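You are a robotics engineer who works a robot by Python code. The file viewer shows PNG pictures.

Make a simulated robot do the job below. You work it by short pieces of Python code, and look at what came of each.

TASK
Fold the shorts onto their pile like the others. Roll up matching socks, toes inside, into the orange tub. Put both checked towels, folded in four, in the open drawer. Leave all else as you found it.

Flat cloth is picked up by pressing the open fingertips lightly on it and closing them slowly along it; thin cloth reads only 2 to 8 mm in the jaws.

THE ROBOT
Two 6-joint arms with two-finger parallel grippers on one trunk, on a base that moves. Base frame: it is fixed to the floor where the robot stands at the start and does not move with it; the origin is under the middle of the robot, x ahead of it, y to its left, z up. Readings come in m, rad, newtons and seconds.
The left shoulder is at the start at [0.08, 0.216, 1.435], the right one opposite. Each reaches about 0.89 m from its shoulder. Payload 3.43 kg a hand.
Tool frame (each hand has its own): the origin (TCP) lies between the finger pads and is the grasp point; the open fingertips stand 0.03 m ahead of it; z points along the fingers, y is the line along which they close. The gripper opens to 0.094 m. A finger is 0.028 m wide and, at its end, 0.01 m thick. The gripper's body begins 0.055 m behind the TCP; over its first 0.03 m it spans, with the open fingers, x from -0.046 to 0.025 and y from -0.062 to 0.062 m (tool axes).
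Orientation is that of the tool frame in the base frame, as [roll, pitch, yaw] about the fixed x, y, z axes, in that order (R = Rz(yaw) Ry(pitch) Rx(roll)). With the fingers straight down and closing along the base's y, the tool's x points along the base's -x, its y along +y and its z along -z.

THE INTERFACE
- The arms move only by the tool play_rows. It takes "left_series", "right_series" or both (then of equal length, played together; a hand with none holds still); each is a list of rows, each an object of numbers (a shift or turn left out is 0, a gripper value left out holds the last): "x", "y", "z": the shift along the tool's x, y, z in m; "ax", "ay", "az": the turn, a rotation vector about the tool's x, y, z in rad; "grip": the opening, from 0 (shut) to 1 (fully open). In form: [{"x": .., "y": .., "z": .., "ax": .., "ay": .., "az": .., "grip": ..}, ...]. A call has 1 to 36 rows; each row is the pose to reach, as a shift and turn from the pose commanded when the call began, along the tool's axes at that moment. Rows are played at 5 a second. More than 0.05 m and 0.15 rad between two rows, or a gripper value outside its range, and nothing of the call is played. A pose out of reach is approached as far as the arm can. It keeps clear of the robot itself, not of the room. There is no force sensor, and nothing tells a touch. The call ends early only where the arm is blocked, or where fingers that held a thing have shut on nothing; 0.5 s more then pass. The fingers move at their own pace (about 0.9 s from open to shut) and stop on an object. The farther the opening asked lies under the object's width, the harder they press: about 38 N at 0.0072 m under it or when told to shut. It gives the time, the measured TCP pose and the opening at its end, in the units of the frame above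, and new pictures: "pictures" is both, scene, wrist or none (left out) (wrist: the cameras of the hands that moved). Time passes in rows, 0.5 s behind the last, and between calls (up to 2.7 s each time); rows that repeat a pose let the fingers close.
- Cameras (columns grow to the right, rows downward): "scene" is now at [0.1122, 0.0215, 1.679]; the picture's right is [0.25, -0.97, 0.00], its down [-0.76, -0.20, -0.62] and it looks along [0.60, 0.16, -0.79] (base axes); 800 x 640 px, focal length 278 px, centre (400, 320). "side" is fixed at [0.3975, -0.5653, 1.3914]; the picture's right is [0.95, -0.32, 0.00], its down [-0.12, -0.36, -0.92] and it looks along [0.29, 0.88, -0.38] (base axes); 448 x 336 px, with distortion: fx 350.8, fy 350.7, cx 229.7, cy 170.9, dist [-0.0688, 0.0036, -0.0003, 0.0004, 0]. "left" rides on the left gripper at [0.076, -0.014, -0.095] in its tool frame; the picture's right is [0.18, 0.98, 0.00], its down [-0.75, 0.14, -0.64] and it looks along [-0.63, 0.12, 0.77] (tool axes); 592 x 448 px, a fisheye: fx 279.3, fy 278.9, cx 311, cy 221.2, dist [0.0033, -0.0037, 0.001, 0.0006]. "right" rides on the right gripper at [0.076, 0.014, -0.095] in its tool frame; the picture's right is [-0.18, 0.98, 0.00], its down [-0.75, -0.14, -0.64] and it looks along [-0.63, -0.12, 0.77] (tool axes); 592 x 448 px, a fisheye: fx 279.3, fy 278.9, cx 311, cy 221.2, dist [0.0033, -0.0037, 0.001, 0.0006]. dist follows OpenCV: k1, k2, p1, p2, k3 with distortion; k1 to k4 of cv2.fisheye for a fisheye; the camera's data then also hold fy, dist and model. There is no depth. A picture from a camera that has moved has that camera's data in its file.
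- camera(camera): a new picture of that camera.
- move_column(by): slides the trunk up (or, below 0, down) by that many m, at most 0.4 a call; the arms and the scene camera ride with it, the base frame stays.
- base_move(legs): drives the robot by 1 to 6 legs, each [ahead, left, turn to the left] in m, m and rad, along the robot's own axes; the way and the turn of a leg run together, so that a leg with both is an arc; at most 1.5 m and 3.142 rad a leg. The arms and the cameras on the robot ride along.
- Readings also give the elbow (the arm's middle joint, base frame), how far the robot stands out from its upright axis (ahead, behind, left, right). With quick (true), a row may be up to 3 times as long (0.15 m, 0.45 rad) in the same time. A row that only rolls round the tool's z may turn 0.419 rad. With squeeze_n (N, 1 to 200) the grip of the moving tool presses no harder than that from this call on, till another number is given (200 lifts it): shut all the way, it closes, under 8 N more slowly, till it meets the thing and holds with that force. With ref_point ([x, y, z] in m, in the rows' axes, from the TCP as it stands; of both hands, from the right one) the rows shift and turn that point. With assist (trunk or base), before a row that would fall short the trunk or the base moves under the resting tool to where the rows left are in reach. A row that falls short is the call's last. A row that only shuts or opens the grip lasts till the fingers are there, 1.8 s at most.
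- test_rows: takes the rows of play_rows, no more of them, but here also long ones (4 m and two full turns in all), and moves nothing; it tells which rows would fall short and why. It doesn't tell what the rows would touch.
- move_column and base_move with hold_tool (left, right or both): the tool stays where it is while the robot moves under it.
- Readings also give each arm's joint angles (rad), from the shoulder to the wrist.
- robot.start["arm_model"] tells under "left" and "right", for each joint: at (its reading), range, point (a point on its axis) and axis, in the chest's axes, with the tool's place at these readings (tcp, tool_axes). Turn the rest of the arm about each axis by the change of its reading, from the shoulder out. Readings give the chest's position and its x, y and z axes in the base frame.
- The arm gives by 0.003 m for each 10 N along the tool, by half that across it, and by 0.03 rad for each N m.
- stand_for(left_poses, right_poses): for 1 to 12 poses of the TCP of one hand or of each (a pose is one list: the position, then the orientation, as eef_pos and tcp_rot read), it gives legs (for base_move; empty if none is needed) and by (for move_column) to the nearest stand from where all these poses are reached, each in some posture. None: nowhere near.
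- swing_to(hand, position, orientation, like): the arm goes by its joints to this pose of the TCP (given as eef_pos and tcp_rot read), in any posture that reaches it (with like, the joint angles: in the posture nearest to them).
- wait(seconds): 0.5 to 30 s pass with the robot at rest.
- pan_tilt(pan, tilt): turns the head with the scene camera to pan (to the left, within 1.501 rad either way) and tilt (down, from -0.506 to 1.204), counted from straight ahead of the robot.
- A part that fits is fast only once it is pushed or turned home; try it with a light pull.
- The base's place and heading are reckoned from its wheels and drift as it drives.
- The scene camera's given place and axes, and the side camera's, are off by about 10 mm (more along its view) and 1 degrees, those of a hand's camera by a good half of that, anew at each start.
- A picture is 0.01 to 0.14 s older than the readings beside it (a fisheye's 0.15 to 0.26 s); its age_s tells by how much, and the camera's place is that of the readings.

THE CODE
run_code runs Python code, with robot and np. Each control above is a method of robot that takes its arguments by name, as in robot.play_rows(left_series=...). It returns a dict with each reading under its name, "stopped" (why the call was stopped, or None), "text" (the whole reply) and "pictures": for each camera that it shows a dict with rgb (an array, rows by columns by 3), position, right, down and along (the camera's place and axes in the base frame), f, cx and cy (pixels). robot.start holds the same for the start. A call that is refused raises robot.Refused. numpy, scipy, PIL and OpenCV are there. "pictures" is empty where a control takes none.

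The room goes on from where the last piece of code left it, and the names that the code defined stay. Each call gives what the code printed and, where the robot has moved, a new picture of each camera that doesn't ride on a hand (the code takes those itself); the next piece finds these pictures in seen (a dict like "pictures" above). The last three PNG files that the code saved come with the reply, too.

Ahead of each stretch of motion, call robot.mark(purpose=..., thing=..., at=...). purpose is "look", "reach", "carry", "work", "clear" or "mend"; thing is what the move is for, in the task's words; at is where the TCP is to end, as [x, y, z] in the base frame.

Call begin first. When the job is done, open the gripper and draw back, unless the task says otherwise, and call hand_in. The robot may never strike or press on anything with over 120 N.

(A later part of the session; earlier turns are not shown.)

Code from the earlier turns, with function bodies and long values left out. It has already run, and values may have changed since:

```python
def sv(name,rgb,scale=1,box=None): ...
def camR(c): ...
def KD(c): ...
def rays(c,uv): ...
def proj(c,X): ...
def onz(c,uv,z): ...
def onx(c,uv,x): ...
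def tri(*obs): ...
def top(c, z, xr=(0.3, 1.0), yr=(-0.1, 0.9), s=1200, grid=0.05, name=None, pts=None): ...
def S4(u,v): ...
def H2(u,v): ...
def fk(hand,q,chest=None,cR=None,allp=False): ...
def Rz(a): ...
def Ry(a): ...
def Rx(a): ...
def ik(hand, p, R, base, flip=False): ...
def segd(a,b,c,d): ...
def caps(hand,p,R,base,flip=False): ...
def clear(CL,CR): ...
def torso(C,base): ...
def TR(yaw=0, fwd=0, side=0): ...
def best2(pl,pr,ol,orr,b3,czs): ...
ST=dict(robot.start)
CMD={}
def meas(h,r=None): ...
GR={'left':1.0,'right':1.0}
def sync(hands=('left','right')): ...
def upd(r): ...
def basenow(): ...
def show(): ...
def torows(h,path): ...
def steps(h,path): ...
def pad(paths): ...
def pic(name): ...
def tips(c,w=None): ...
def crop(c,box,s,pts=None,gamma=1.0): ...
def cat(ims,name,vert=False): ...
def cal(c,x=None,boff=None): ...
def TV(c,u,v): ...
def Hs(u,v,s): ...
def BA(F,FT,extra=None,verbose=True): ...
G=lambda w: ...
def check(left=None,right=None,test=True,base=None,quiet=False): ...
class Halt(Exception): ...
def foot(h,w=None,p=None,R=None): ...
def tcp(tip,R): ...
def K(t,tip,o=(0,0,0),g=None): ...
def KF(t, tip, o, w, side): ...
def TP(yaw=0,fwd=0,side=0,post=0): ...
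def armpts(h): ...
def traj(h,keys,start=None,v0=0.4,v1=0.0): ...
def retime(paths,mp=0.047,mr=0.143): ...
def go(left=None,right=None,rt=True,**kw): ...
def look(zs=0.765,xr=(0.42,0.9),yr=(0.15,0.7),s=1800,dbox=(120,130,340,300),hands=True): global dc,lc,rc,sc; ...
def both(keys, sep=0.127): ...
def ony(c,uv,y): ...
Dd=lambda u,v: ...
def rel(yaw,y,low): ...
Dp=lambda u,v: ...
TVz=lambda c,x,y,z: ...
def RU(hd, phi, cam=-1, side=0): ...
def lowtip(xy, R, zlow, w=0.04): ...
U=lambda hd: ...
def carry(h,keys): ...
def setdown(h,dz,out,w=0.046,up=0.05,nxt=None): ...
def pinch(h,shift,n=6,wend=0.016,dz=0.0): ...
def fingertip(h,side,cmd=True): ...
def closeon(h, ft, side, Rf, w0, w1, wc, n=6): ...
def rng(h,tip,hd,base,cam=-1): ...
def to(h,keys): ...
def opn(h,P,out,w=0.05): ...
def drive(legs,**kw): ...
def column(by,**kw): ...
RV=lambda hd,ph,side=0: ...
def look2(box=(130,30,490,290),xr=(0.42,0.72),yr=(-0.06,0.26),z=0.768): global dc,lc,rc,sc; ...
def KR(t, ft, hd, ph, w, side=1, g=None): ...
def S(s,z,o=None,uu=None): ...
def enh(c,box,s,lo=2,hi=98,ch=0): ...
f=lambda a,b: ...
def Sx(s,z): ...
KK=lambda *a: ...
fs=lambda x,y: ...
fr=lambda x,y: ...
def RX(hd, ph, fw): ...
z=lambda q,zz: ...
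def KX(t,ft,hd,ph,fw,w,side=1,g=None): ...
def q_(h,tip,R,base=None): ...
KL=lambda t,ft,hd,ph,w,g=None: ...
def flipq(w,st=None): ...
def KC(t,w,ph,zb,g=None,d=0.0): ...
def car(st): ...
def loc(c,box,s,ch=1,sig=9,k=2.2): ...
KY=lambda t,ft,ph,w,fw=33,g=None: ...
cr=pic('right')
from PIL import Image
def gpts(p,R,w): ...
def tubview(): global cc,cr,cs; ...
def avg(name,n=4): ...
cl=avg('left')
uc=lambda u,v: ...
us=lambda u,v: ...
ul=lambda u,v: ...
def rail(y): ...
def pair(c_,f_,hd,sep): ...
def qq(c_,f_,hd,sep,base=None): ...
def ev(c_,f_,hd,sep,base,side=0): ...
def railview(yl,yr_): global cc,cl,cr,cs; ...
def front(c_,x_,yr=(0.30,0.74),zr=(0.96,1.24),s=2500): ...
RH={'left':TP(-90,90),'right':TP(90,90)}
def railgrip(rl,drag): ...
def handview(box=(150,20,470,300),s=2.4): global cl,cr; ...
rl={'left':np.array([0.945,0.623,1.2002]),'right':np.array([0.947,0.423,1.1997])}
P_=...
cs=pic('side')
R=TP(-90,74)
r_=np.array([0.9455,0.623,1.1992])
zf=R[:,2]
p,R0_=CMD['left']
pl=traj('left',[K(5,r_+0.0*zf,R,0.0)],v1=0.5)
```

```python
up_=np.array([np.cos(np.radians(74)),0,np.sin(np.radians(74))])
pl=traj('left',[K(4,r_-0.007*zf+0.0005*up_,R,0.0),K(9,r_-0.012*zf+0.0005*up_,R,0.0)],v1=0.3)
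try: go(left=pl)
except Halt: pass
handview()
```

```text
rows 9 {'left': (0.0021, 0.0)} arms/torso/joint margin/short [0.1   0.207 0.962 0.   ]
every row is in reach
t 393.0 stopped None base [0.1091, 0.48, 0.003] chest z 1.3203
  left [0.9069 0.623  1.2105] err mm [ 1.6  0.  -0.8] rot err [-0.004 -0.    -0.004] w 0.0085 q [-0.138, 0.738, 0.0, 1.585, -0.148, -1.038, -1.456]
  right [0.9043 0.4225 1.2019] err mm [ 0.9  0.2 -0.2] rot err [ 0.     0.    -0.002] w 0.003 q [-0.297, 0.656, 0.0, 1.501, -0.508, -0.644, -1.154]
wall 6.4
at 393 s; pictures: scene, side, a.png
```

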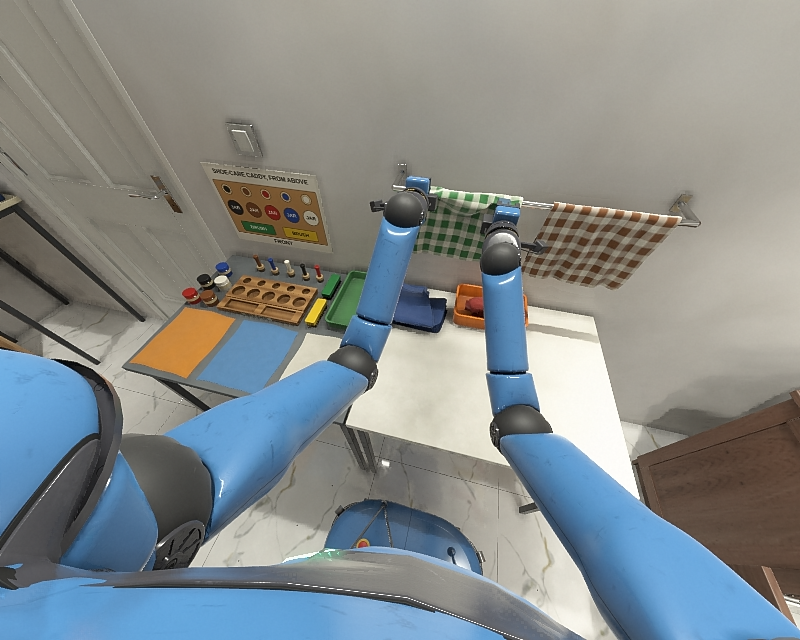

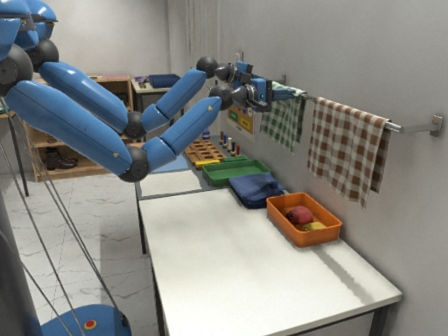

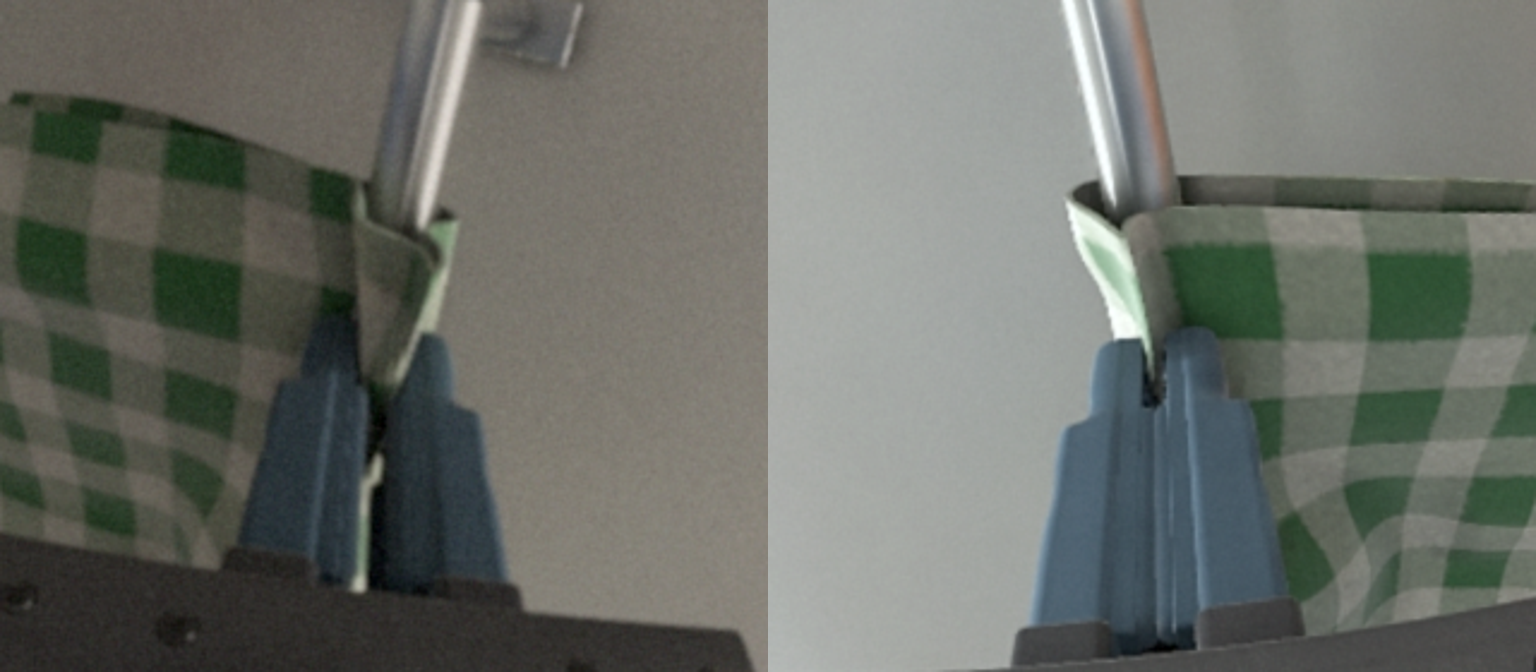

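```python
robot.mark(purpose="carry",thing="green checked towel",at=[0.715,0.612,1.215])
tl=lambda h:CMD[h][0]+0.03*CMD[h][1][:,2]
pl=traj('left',[K(3,r_-0.018*zf,R,0.0),K(7,(0.875,0.623,1.225),TP(-90,76),0.0)],v1=0.5)
pr=traj('right',[K(3,tl('right')+[-0.004,0,0.002],TP(90,88),0.0),K(7,(0.875,0.4235,1.225),TP(90,78),0.0)],v1=0.5)
try: go(pl,pr,squeeze_n=20)
except Halt: pass
handview((60,0,560,400),1.55); cs=pic('side'); crop(cs,(200,50,340,190),7,None,0.8).save('b.png')
```

```text
rows 7 {'left': (0.0179, 0.012), 'right': (0.0189, 0.052)} arms/torso/joint margin/short [0.09  0.164 0.71  0.   ]
every row is in reach
t 395.6 stopped None base [0.109, 0.48, 0.003] chest z 1.3203
  left [0.8474 0.6232 1.2322] err mm [ 1.5  0.2 -0.1] rot err [-0.004  0.002  0.   ] w 0.0025 q [-0.157, 0.641, 0.0, 1.852, -0.162, -1.175, -1.466]
  right [0.8472 0.4233 1.2299] err mm [ 1.5 -0.2 -1.3] rot err [ 0.    -0.     0.004] w 0.0025 q [-0.33, 0.656, 0.0, 1.775, -0.361, -1.108, -1.333]
wall 7.8
at 397 s; pictures: scene, side, a.png, b.png
```

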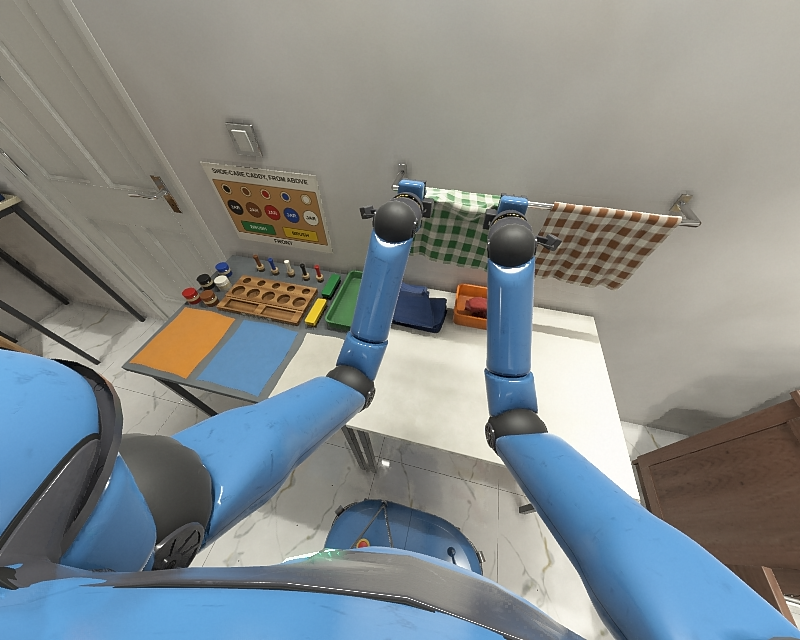

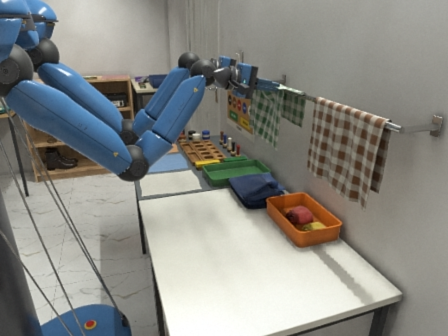

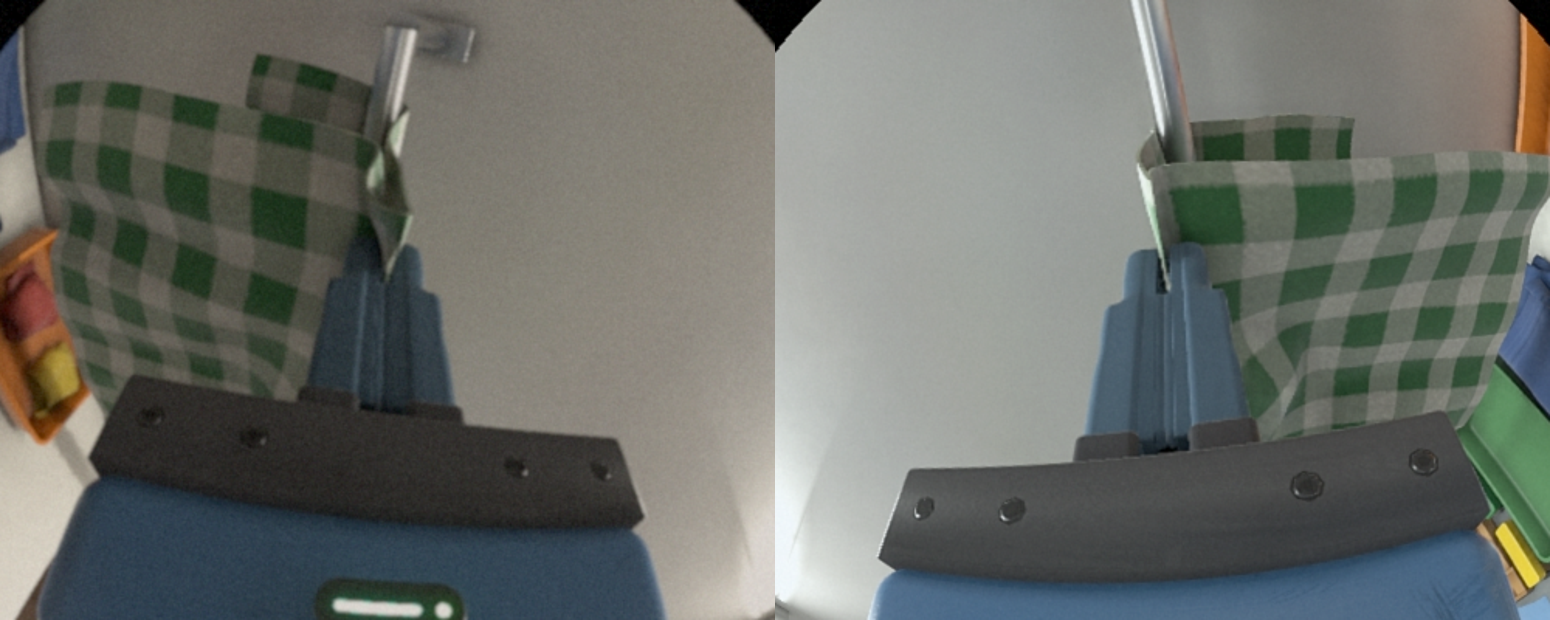

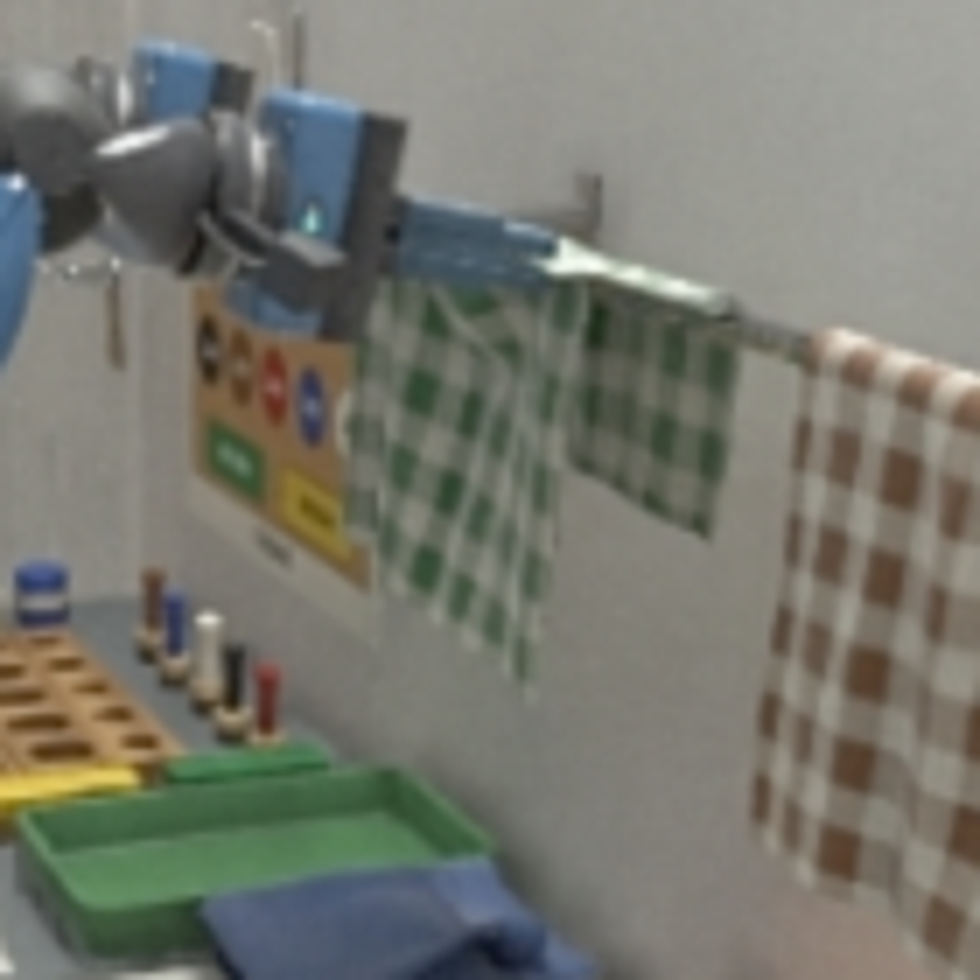

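```python
def pairpath(keys,v0=0.4,v1=0.0):
    # keys: (row, centre between the fingertips, lean, heading, separation, grip)
    ks={'left':[],'right':[]}
    for t,c_,f_,hd,sep,g in keys:
        P_=pair(c_,f_,hd,sep)
        for h in ks: ks[h].append(K(t,P_[h][0],P_[h][1],g))
    return traj('left',ks['left'],v0=v0,v1=v1),traj('right',ks['right'],v0=v0,v1=v1)
pl,pr=pairpath([(4,(0.81,0.523,1.255),76,0,0.2,0.0),(8,(0.755,0.523,1.24),75,2,0.2,0.0),(12,(0.735,0.523,1.14),64,18,0.2,0.0),(15,(0.735,0.523,1.055),54,34,0.2,0.0),(19,(0.735,0.525,1.0),46,45,0.2,0.0)])
print(np.round([np.linalg.norm(a_[0]+0.03*a_[1][:,2]-b_[0]-0.03*b_[1][:,2]) for a_,b_ in zip(pl,pr)],4))
check(pl,pr)
```

```text
[0.1996 0.1998 0.1999 0.2    0.2    0.2    0.2    0.2    0.2001 0.2
 0.2    0.2    0.1994 0.1994 0.2    0.2    0.1999 0.2    0.2   ]
rows 19 {'left': (0.0311, 0.121), 'right': (0.0318, 0.121)} arms/torso/joint margin/short [0.058 0.062 0.119 0.   ]
every row is in reach
at 398 s; pictures: scene, side
```

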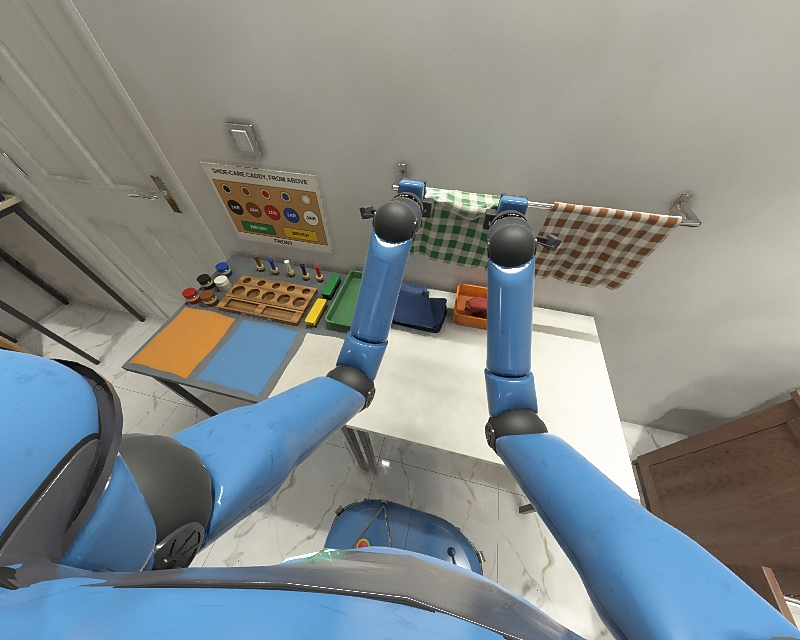

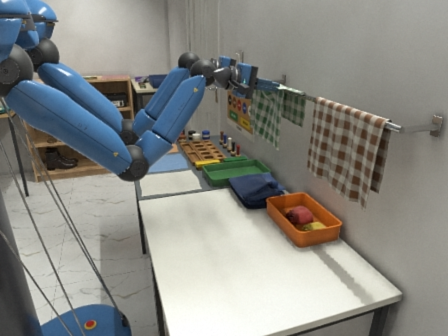

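```python
go(pl,pr)
handview((40,0,560,400),1.5); cs=pic('side'); cc=pic('scene')
cat([crop(cs,(150,100,310,260),4.8,None,0.8),crop(cc,(350,240,550,440),3.84,None,0.8)],'b.png')
```

```text
rows 19 {'left': (0.0311, 0.121), 'right': (0.0318, 0.121)} arms/torso/joint margin/short [0.058 0.062 0.119 0.   ]
every row is in reach
t 402.1 stopped None base [0.109, 0.48, 0.003] chest z 1.3203
  left [0.6502 0.5801 1.0205] err mm [ 1.2 -0.4 -0.3] rot err [ 0.004 -0.001 -0.   ] w 0.0025 q [-0.552, 0.33, 0.0, 1.929, -0.831, -1.887, -0.661]
  right [0.7923 0.4393 1.0199] err mm [ 1.8  0.3 -0.9] rot err [0.006 0.001 0.   ] w 0.0025 q [-0.138, 0.532, 0.0, 1.592, 0.456, -1.445, -2.11]
wall 15.7
at 403 s; pictures: scene, side, a.png, b.png
```

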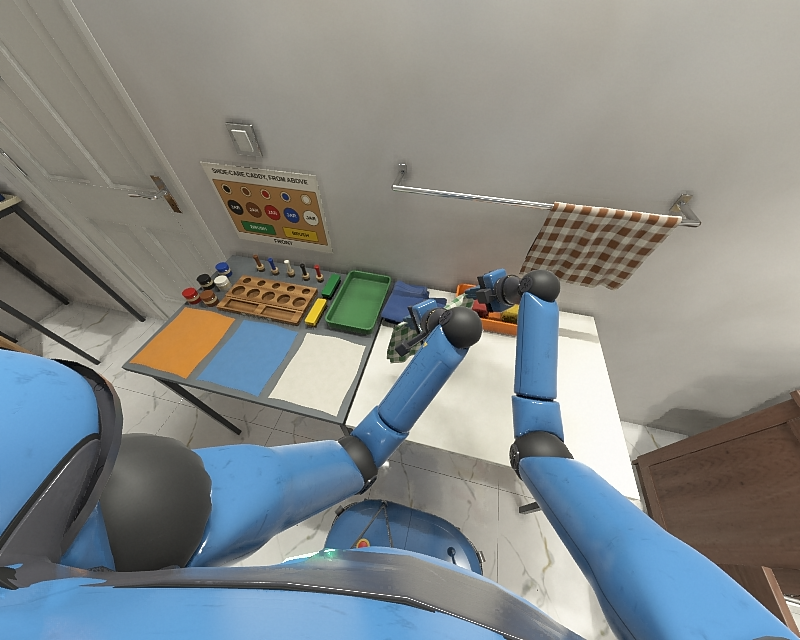

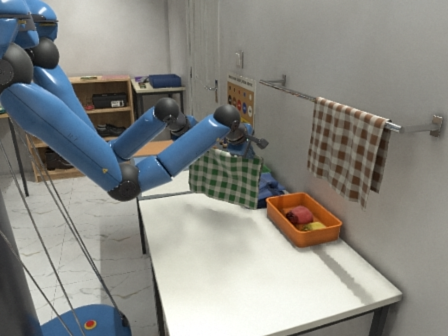

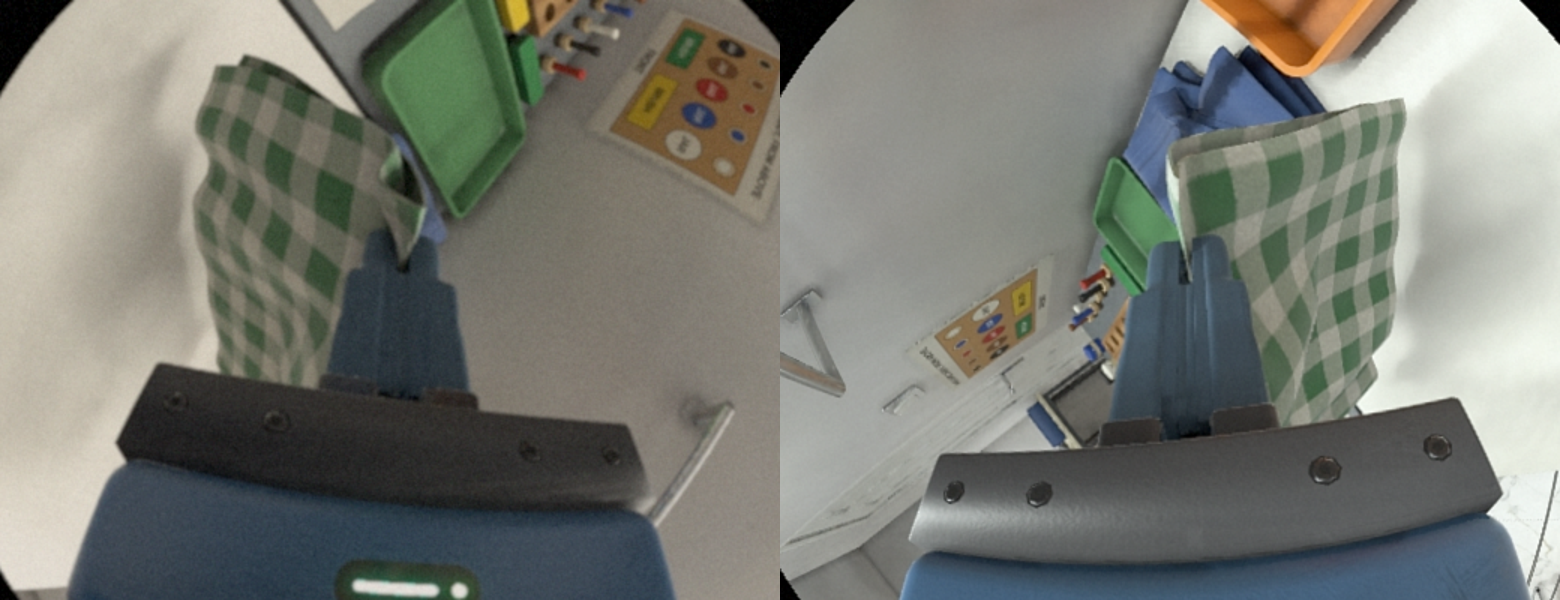

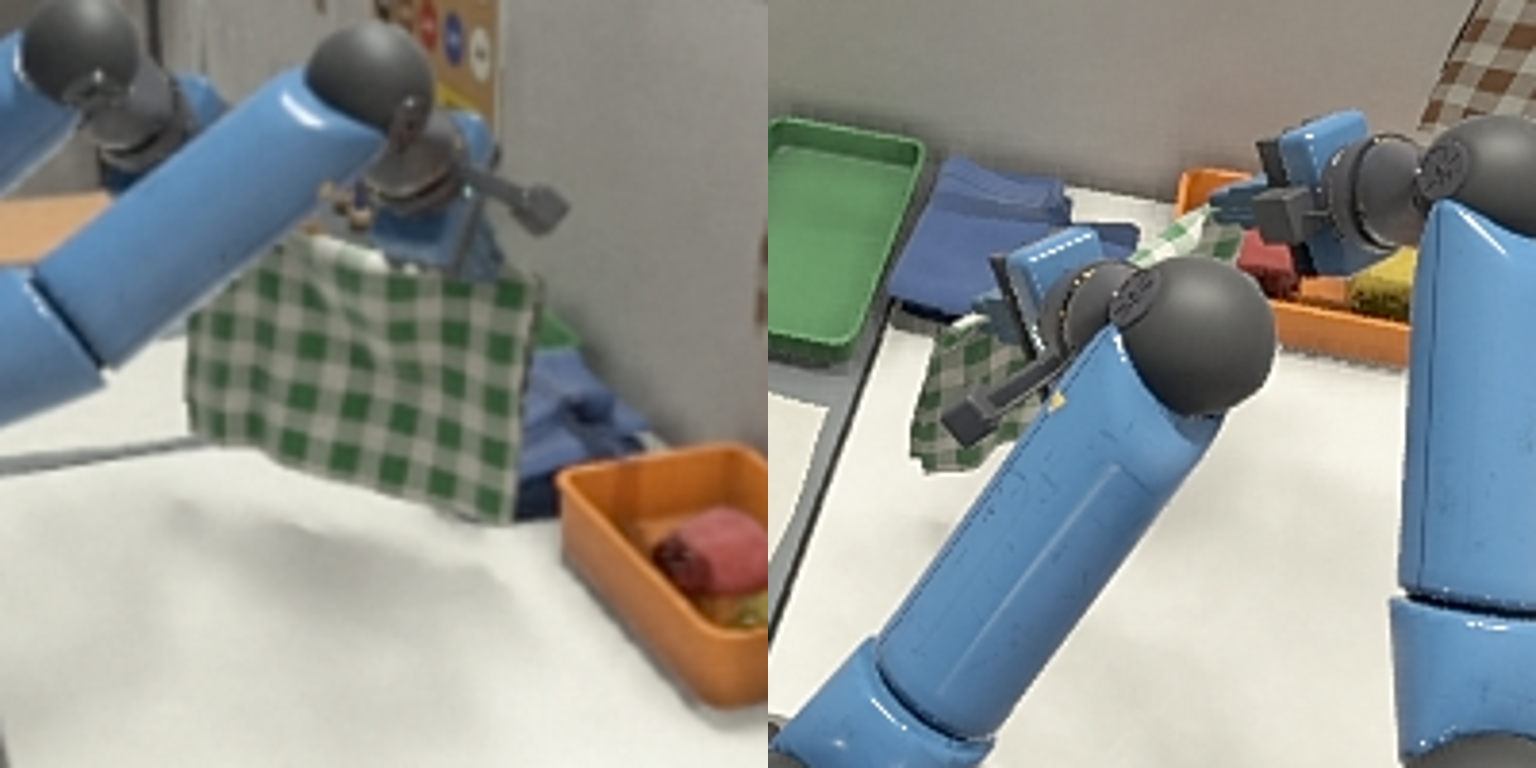

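```python
def laykeys(c0,hd,fend=48,sep=0.203,drift=(0,0)):
    u_=np.array([np.cos(np.radians(hd)),np.sin(np.radians(hd)),0]); c0=np.array([c0[0],c0[1],0.0]); dr=np.array([drift[0],drift[1],0.0])
    S=[(3,0.0,0.975,46),(6,0.05,0.935,46),(10,0.122,0.865,46),(14,0.185,0.802,fend),(18,0.224,0.7715,fend)]
    return [(t,c0-s_*u_+dr*s_/0.224+[0,0,z_],f_,hd,sep,0.0) for t,s_,z_,f_ in S]
for fend in(38,48):
    for c0 in((0.745,0.528),(0.74,0.545)):
        ks=laykeys(c0,45,fend); pl,pr=pairpath(ks); print(fend,c0,ks[-1][1].round(3)); check(pl,pr,test=False); qq(ks[-1][1].round(3).tolist(),fend,45,0.203)
```

```text
38 (0.745, 0.528) [0.587 0.37  0.772]
rows 18 {'left': (0.0259, 0.048), 'right': (0.0259, 0.048)} arms/torso/joint margin/short [ 0.005 -0.005  0.136  0.   ]
[0.587, 0.37, 0.772] 38 45 clear 0.005
     ([-1.01, 0.18, 1.46, -0.66, -1.76, 0.13], 0.0, 0.25, -0.004, 'elb', [0.24, 0.61, 0.97])
     ([0.19, 0.05, 1.63, 0.55, -1.3, -2.59], 0.0, 0.42, 0.063, 'elb', [0.24, 0.25, 0.96])
38 (0.74, 0.545) [0.582 0.387 0.772]
rows 18 {'left': (0.0259, 0.048), 'right': (0.0259, 0.048)} arms/torso/joint margin/short [ 0.012 -0.002  0.138  0.   ]
[0.582, 0.387, 0.772] 38 45 clear 0.012
     ([-0.99, 0.13, 1.52, -0.66, -1.77, 0.11], 0.0, 0.24, -0.002, 'elb', [0.23, 0.62, 0.97])
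     ([0.14, 0.03, 1.65, 0.54, -1.28, -2.55], 0.0, 0.46, 0.056, 'elb', [0.23, 0.26, 0.96])
48 (0.745, 0.528) [0.587 0.37  0.772]
rows 18 {'left': (0.0259, 0.012), 'right': (0.0259, 0.012)} arms/torso/joint margin/short [-0.006 -0.012  0.136  0.   ]
[0.587, 0.37, 0.772] 48 45 clear -0.005
     ([-1.07, 0.21, 1.33, -0.81, -1.76, 0.21], 0.0, 0.24, -0.012, 'elb', [0.24, 0.6, 0.97])
     ([0.25, 0.01, 1.59, 0.76, -1.2, -2.75], 0.0, 0.25, 0.055, 'elb', [0.23, 0.25, 0.96])
48 (0.74, 0.545) [0.582 0.387 0.772]
rows 18 {'left': (0.0259, 0.012), 'right': (0.0259, 0.012)} arms/torso/joint margin/short [ 0.002 -0.01   0.138  0.   ]
[0.582, 0.387, 0.772] 48 45 clear 0.002
     ([-1.07, 0.16, 1.4, -0.82, -1.77, 0.19], 0.0, 0.24, -0.01, 'elb', [0.23, 0.61, 0.97])
     ([0.21, -0.02, 1.61, 0.74, -1.17, -2.71], 0.0, 0.29, 0.047, 'elb', [0.22, 0.26, 0.96])
at 403 s; pictures: none, as the robot has not moved
```

```python
ks=laykeys((0.744,0.550),43,42); pl,pr=pairpath(ks); print(ks[-1][1])
robot.mark(purpose="work",thing="green checked towel",at=np.round(pl[-1][0],3).tolist())
go(pl,pr)
def tabview():
    global cs,cc
    handview((40,0,560,400),1.5); cs=pic('side'); cc=pic('scene')
    cat([crop(cs,(130,140,290,290),4.8,None,0.8),crop(cc,(350,290,550,478),3.84,None,0.8)],'b.png')
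tabview()
```

```text
[0.58017677 0.39723237 0.7715    ]
rows 18 {'left': (0.0259, 0.024), 'right': (0.0259, 0.024)} arms/torso/joint margin/short [ 0.018 -0.004  0.15   0.   ]
left hand would fall short: row 18 (row 18: the arm would meet the robot's body; short by 0.006 m and 0.0 rad; no clear posture reaches the last pose from here; it does with the base -0.1 m ahead and 0.0 to the left; it does with the tool turned by [-0.175, 0.192, 0.0] rad about the base axes; with assist the robot looks for a place from which the rows are in reach)
Traceback (most recent call last):
  File "code139", line 3, in <module>
    go(pl,pr)
    ~~^^^^^^^
  File "code29", line 21, in go
    return _go(p.get('left'),p.get('right'),**kw)
  File "code14", line 24, in go
    if not force and not check(left,right): raise Halt('check failed')
                                            ^^^^^^^^^^^^^^^^^^^^^^^^^^
Halt: check failed
at 403 s; pictures: scene, side
```

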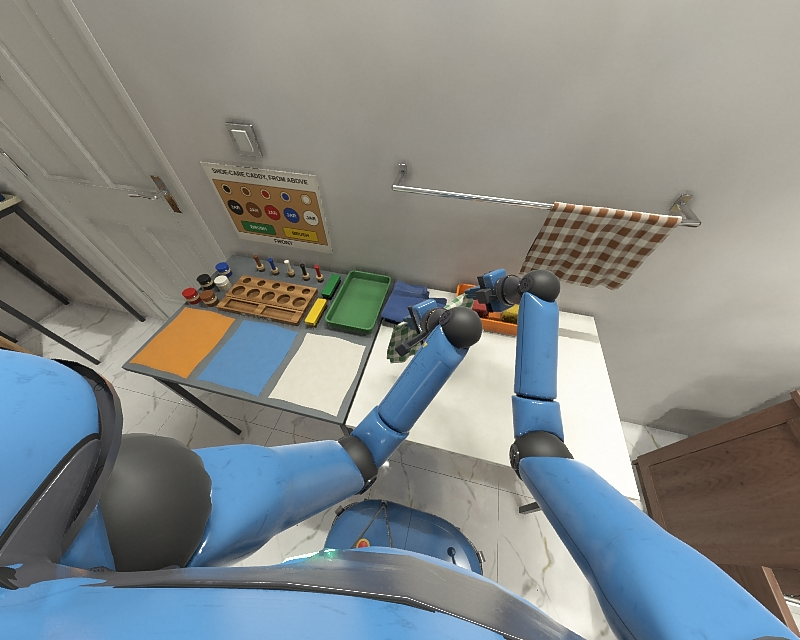

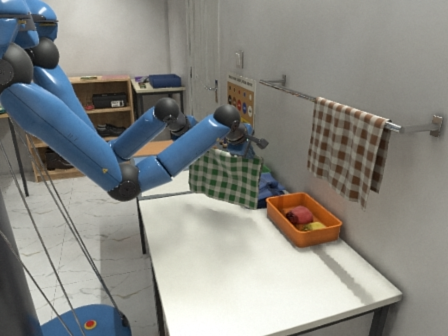

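```python
def release(pl,pr,hd,f_,wo=0.022,back=0.016,up=0.05):
    out=[]
    for p_ in(pl,pr):
        p,R,g=p_[-1]; u_=np.array([np.cos(np.radians(hd)),np.sin(np.radians(hd)),0]); n_=u_*np.cos(np.radians(f_))+[0,0,np.sin(np.radians(f_))]
        a_=[(p+n_*0.003,R,G(0.014)),(p+n_*(wo-0.003)/2*0.8,R,G(wo))]
        e_=p+n_*(wo-0.003)/2
        a_+=[(e_,R,G(wo))]
        a_+=traj('left',[(3,e_-back*u_+[0,0,0.004],R,G(wo)),(6,e_-back*u_+[0,0,up],R,G(wo))],start=a_[-1],v1=0.6)
        out.append(a_)
    return out
for c0,hd,fend in(((0.748,0.545),43,30),((0.752,0.545),40,34),((0.755,0.548),38,38)):
    ks=laykeys(c0,hd,fend); pl,pr=pairpath(ks); rl_,rr_=release(pl,pr,hd,fend); print(c0,hd,fend,ks[-1][1].round(3)); check(pl+rl_,pr+rr_)
    ce=ks[-1][1]+0.095*np.array([np.cos(np.radians(hd)),np.sin(np.radians(hd)),0]); print('  pinch',ev(ce-[0,0,0.01],0,hd-90,0.145,basenow()).round(3))
```

```text
(0.748, 0.545) 43 30 [0.584 0.392 0.772]
rows 27 {'left': (0.0261, 0.096), 'right': (0.0261, 0.096)} arms/torso/joint margin/short [0.027 0.004 0.11  0.   ]
every row is in reach
  pinch [0.02  0.257 0.069 0.    0.976]
(0.752, 0.545) 40 34 [0.58  0.401 0.772]
rows 27 {'left': (0.026, 0.072), 'right': (0.026, 0.072)} arms/torso/joint margin/short [0.034 0.002 0.147 0.   ]
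every row is in reach
  pinch [0.016 0.256 0.067 0.    0.976]
(0.755, 0.548) 38 38 [0.578 0.41  0.772]
rows 27 {'left': (0.0259, 0.053), 'right': (0.0259, 0.053)} arms/torso/joint margin/short [0.039 0.    0.174 0.   ]
every row is in reach
  pinch [0.012 0.258 0.067 0.    0.977]
at 403 s; pictures: scene, side
```

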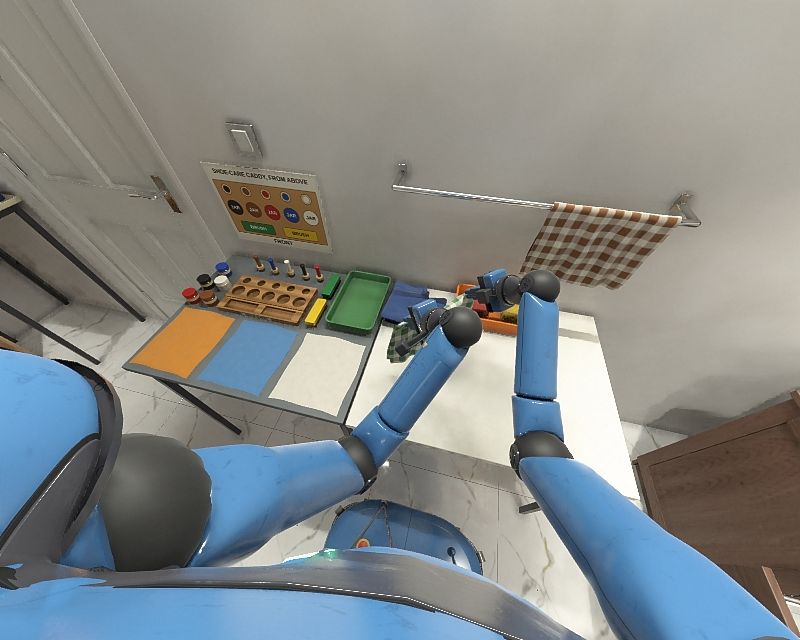

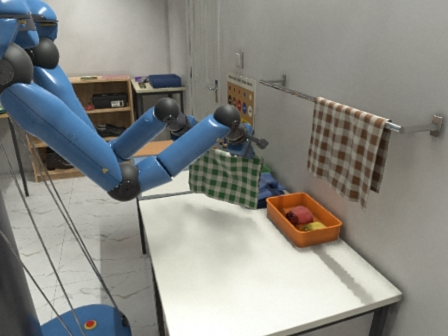

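```python
hd,fend=40,34
ks=laykeys((0.752,0.545),hd,fend); pl,pr=pairpath(ks)
robot.mark(purpose="work",thing="green checked towel",at=np.round(pl[-1][0],3).tolist())
go(pl,pr)
def tabview():
    global cs,cc
    handview((40,0,560,400),1.5); cs=pic('side'); cc=pic('scene')
    cat([crop(cs,(130,140,290,290),4.8,None,0.8),crop(cc,(350,290,550,478),3.84,None,0.8)],'b.png')
tabview()
```

```text
rows 18 {'left': (0.026, 0.072), 'right': (0.026, 0.072)} arms/torso/joint margin/short [0.036 0.004 0.164 0.   ]
every row is in reach
t 407.0 stopped None base [0.109, 0.48, 0.003] chest z 1.3203
  left [0.5036 0.4679 0.7966] err mm [ 1.3 -0.1  0.2] rot err [0.003 0.002 0.003] w 0.0025 q [-0.923, 0.063, 0.0, 1.641, -0.599, -1.712, -0.035]
  right [0.6349 0.3128 0.7948] err mm [ 2.1  0.3 -1.6] rot err [ 0.003 -0.    -0.   ] w 0.0025 q [0.073, 0.01, 0.0, 1.696, 0.421, -1.279, -2.372]
wall 19.6
at 407 s; pictures: scene, side, a.png, b.png
```

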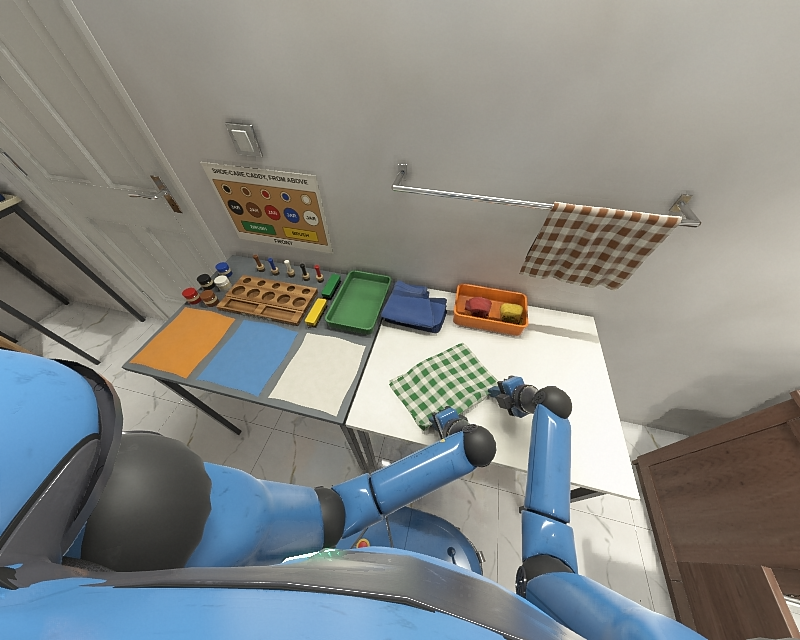

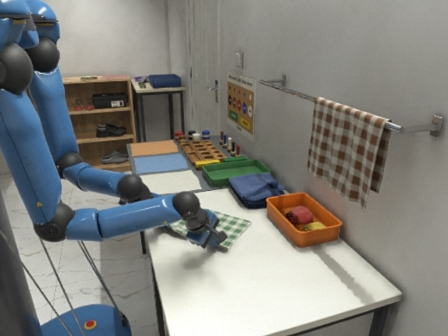

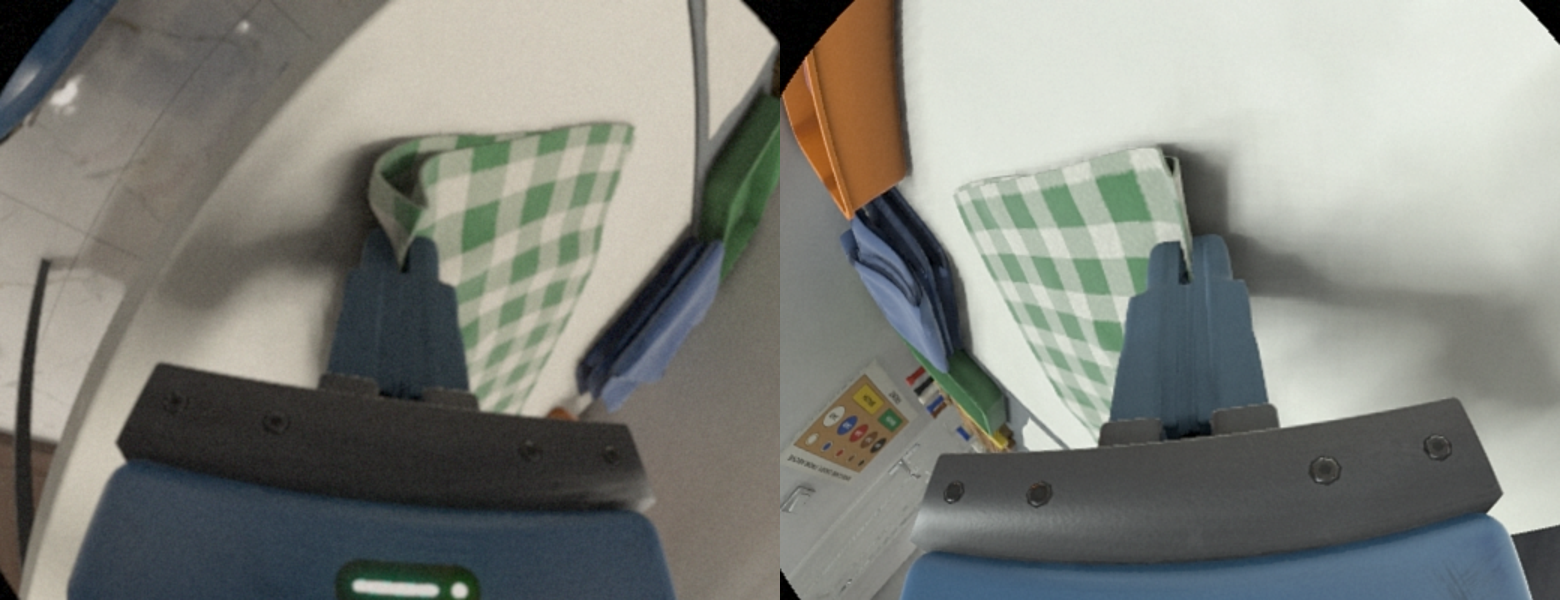

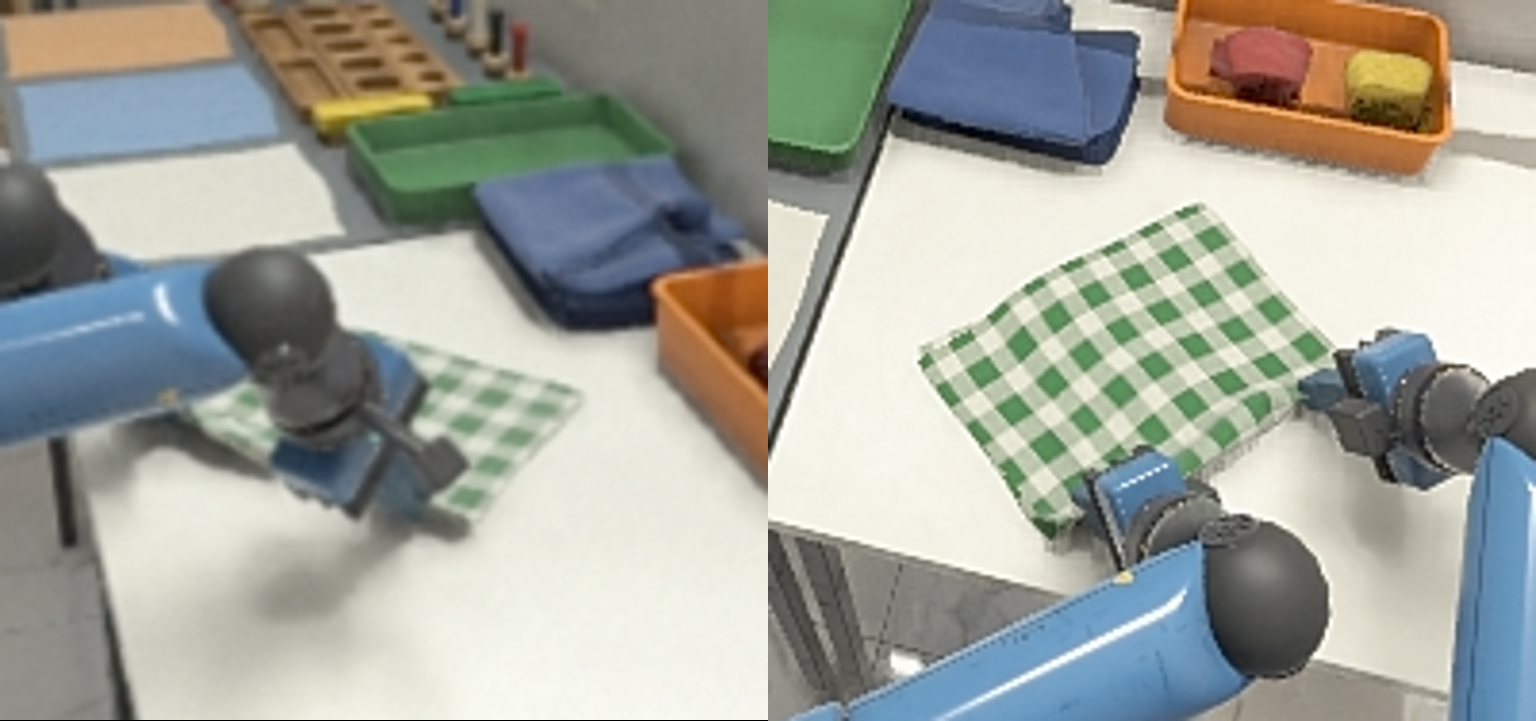

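```python
cc=avg('scene',3)
top(cal(cc),0.763,(0.44,0.88),(0.22,0.72),s=2400,name='a.png',grid=0.02,pts=foot('left')+foot('right'))
```

```text
at 407 s; pictures: a.png
```

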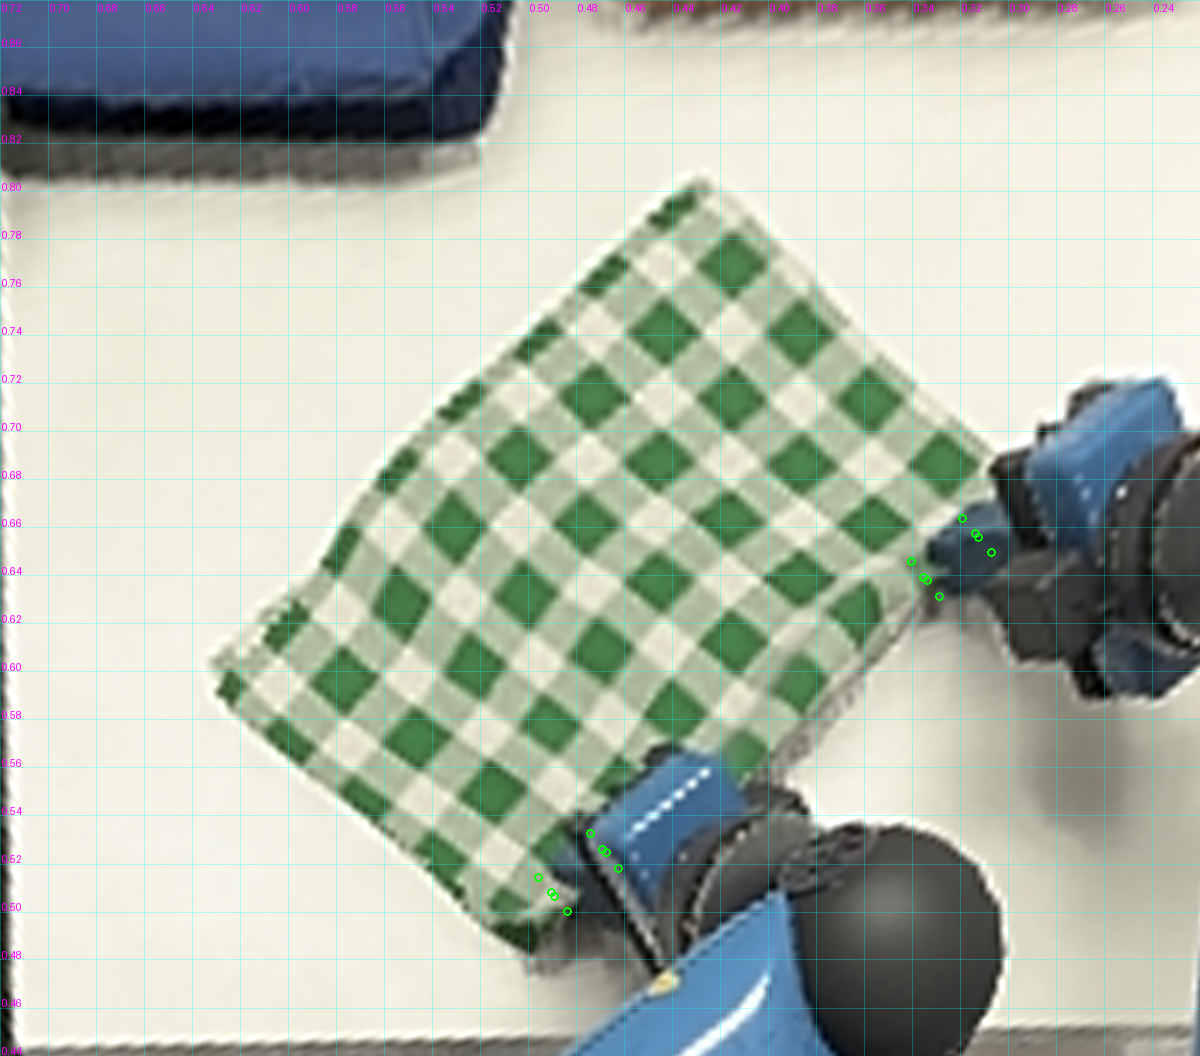

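```python
rl_,rr_=release(pl,pr,hd,fend,up=0.035)
ce=np.array([0.636,0.458,0.0]); hd2=-43.5; sep2=0.14
P_=pair(ce+[0,0,0.795],0,hd2,sep2)
robot.mark(purpose="reach",thing="green checked towel",at=np.round(tcp(*P_['left']),3).tolist())
pl=rl_+traj('left',[K(5,(0.60,0.515,0.835),TP(-90,16,0,0),G(0.04)),K(12,P_['left'][0],P_['left'][1],G(0.06))],start=rl_[-1],v0=0.8)
pr=rr_+traj('right',[K(5,(0.612,0.335,0.835),TP(90,16,0,0),G(0.04)),K(12,P_['right'][0],P_['right'][1],G(0.06))],start=rr_[-1],v0=0.8)
go(pl,pr)
def pinchview(xr,yr,z_=0.763):
    global cl,cr,cc,cs
    cl=pic('left'); cr=pic('right'); cc=pic('scene'); cs=pic('side')
    ft=[np.r_[q[:2],z_] for q in foot('left')+foot('right')]
    ims=[]
    for c_ in(cl,cr):
        top(cal(c_),z_,xr,yr,s=1800,name='t.png',grid=0.02,pts=ft); ims.append(Image.open('t.png').copy())
    cat(ims,'a.png'); top(cal(cc),z_,xr,yr,s=1800,name='t.png',grid=0.02,pts=ft)
    cat([Image.open('t.png').copy(),crop(cs,(130,140,290,290),4.8,None,0.8)],'b.png')
pinchview((0.44,0.84),(0.24,0.68))
```

```text
rows 22 {'left': (0.022, 0.14), 'right': (0.0156, 0.14)} arms/torso/joint margin/short [0.02  0.002 0.14  0.   ]
every row is in reach
t 412.2 stopped None base [0.109, 0.48, 0.003] chest z 1.3203
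  left [0.6854 0.5088 0.8248] err mm [ 1.2  0.  -0.2] rot err [-0.001  0.003  0.003] w 0.0605 q [-0.36, 0.524, 0.0, 1.178, 0.002, -1.705, -1.969]
  right [0.5898 0.4078 0.8237] err mm [ 2.   0.6 -1.3] rot err [ 0.002 -0.001 -0.002] w 0.0602 q [-0.34, 0.211, 0.0, 1.649, 0.0, -1.859, -0.466]
wall 9.9
at 412 s; pictures: scene, side, a.png, t.png, b.png
```

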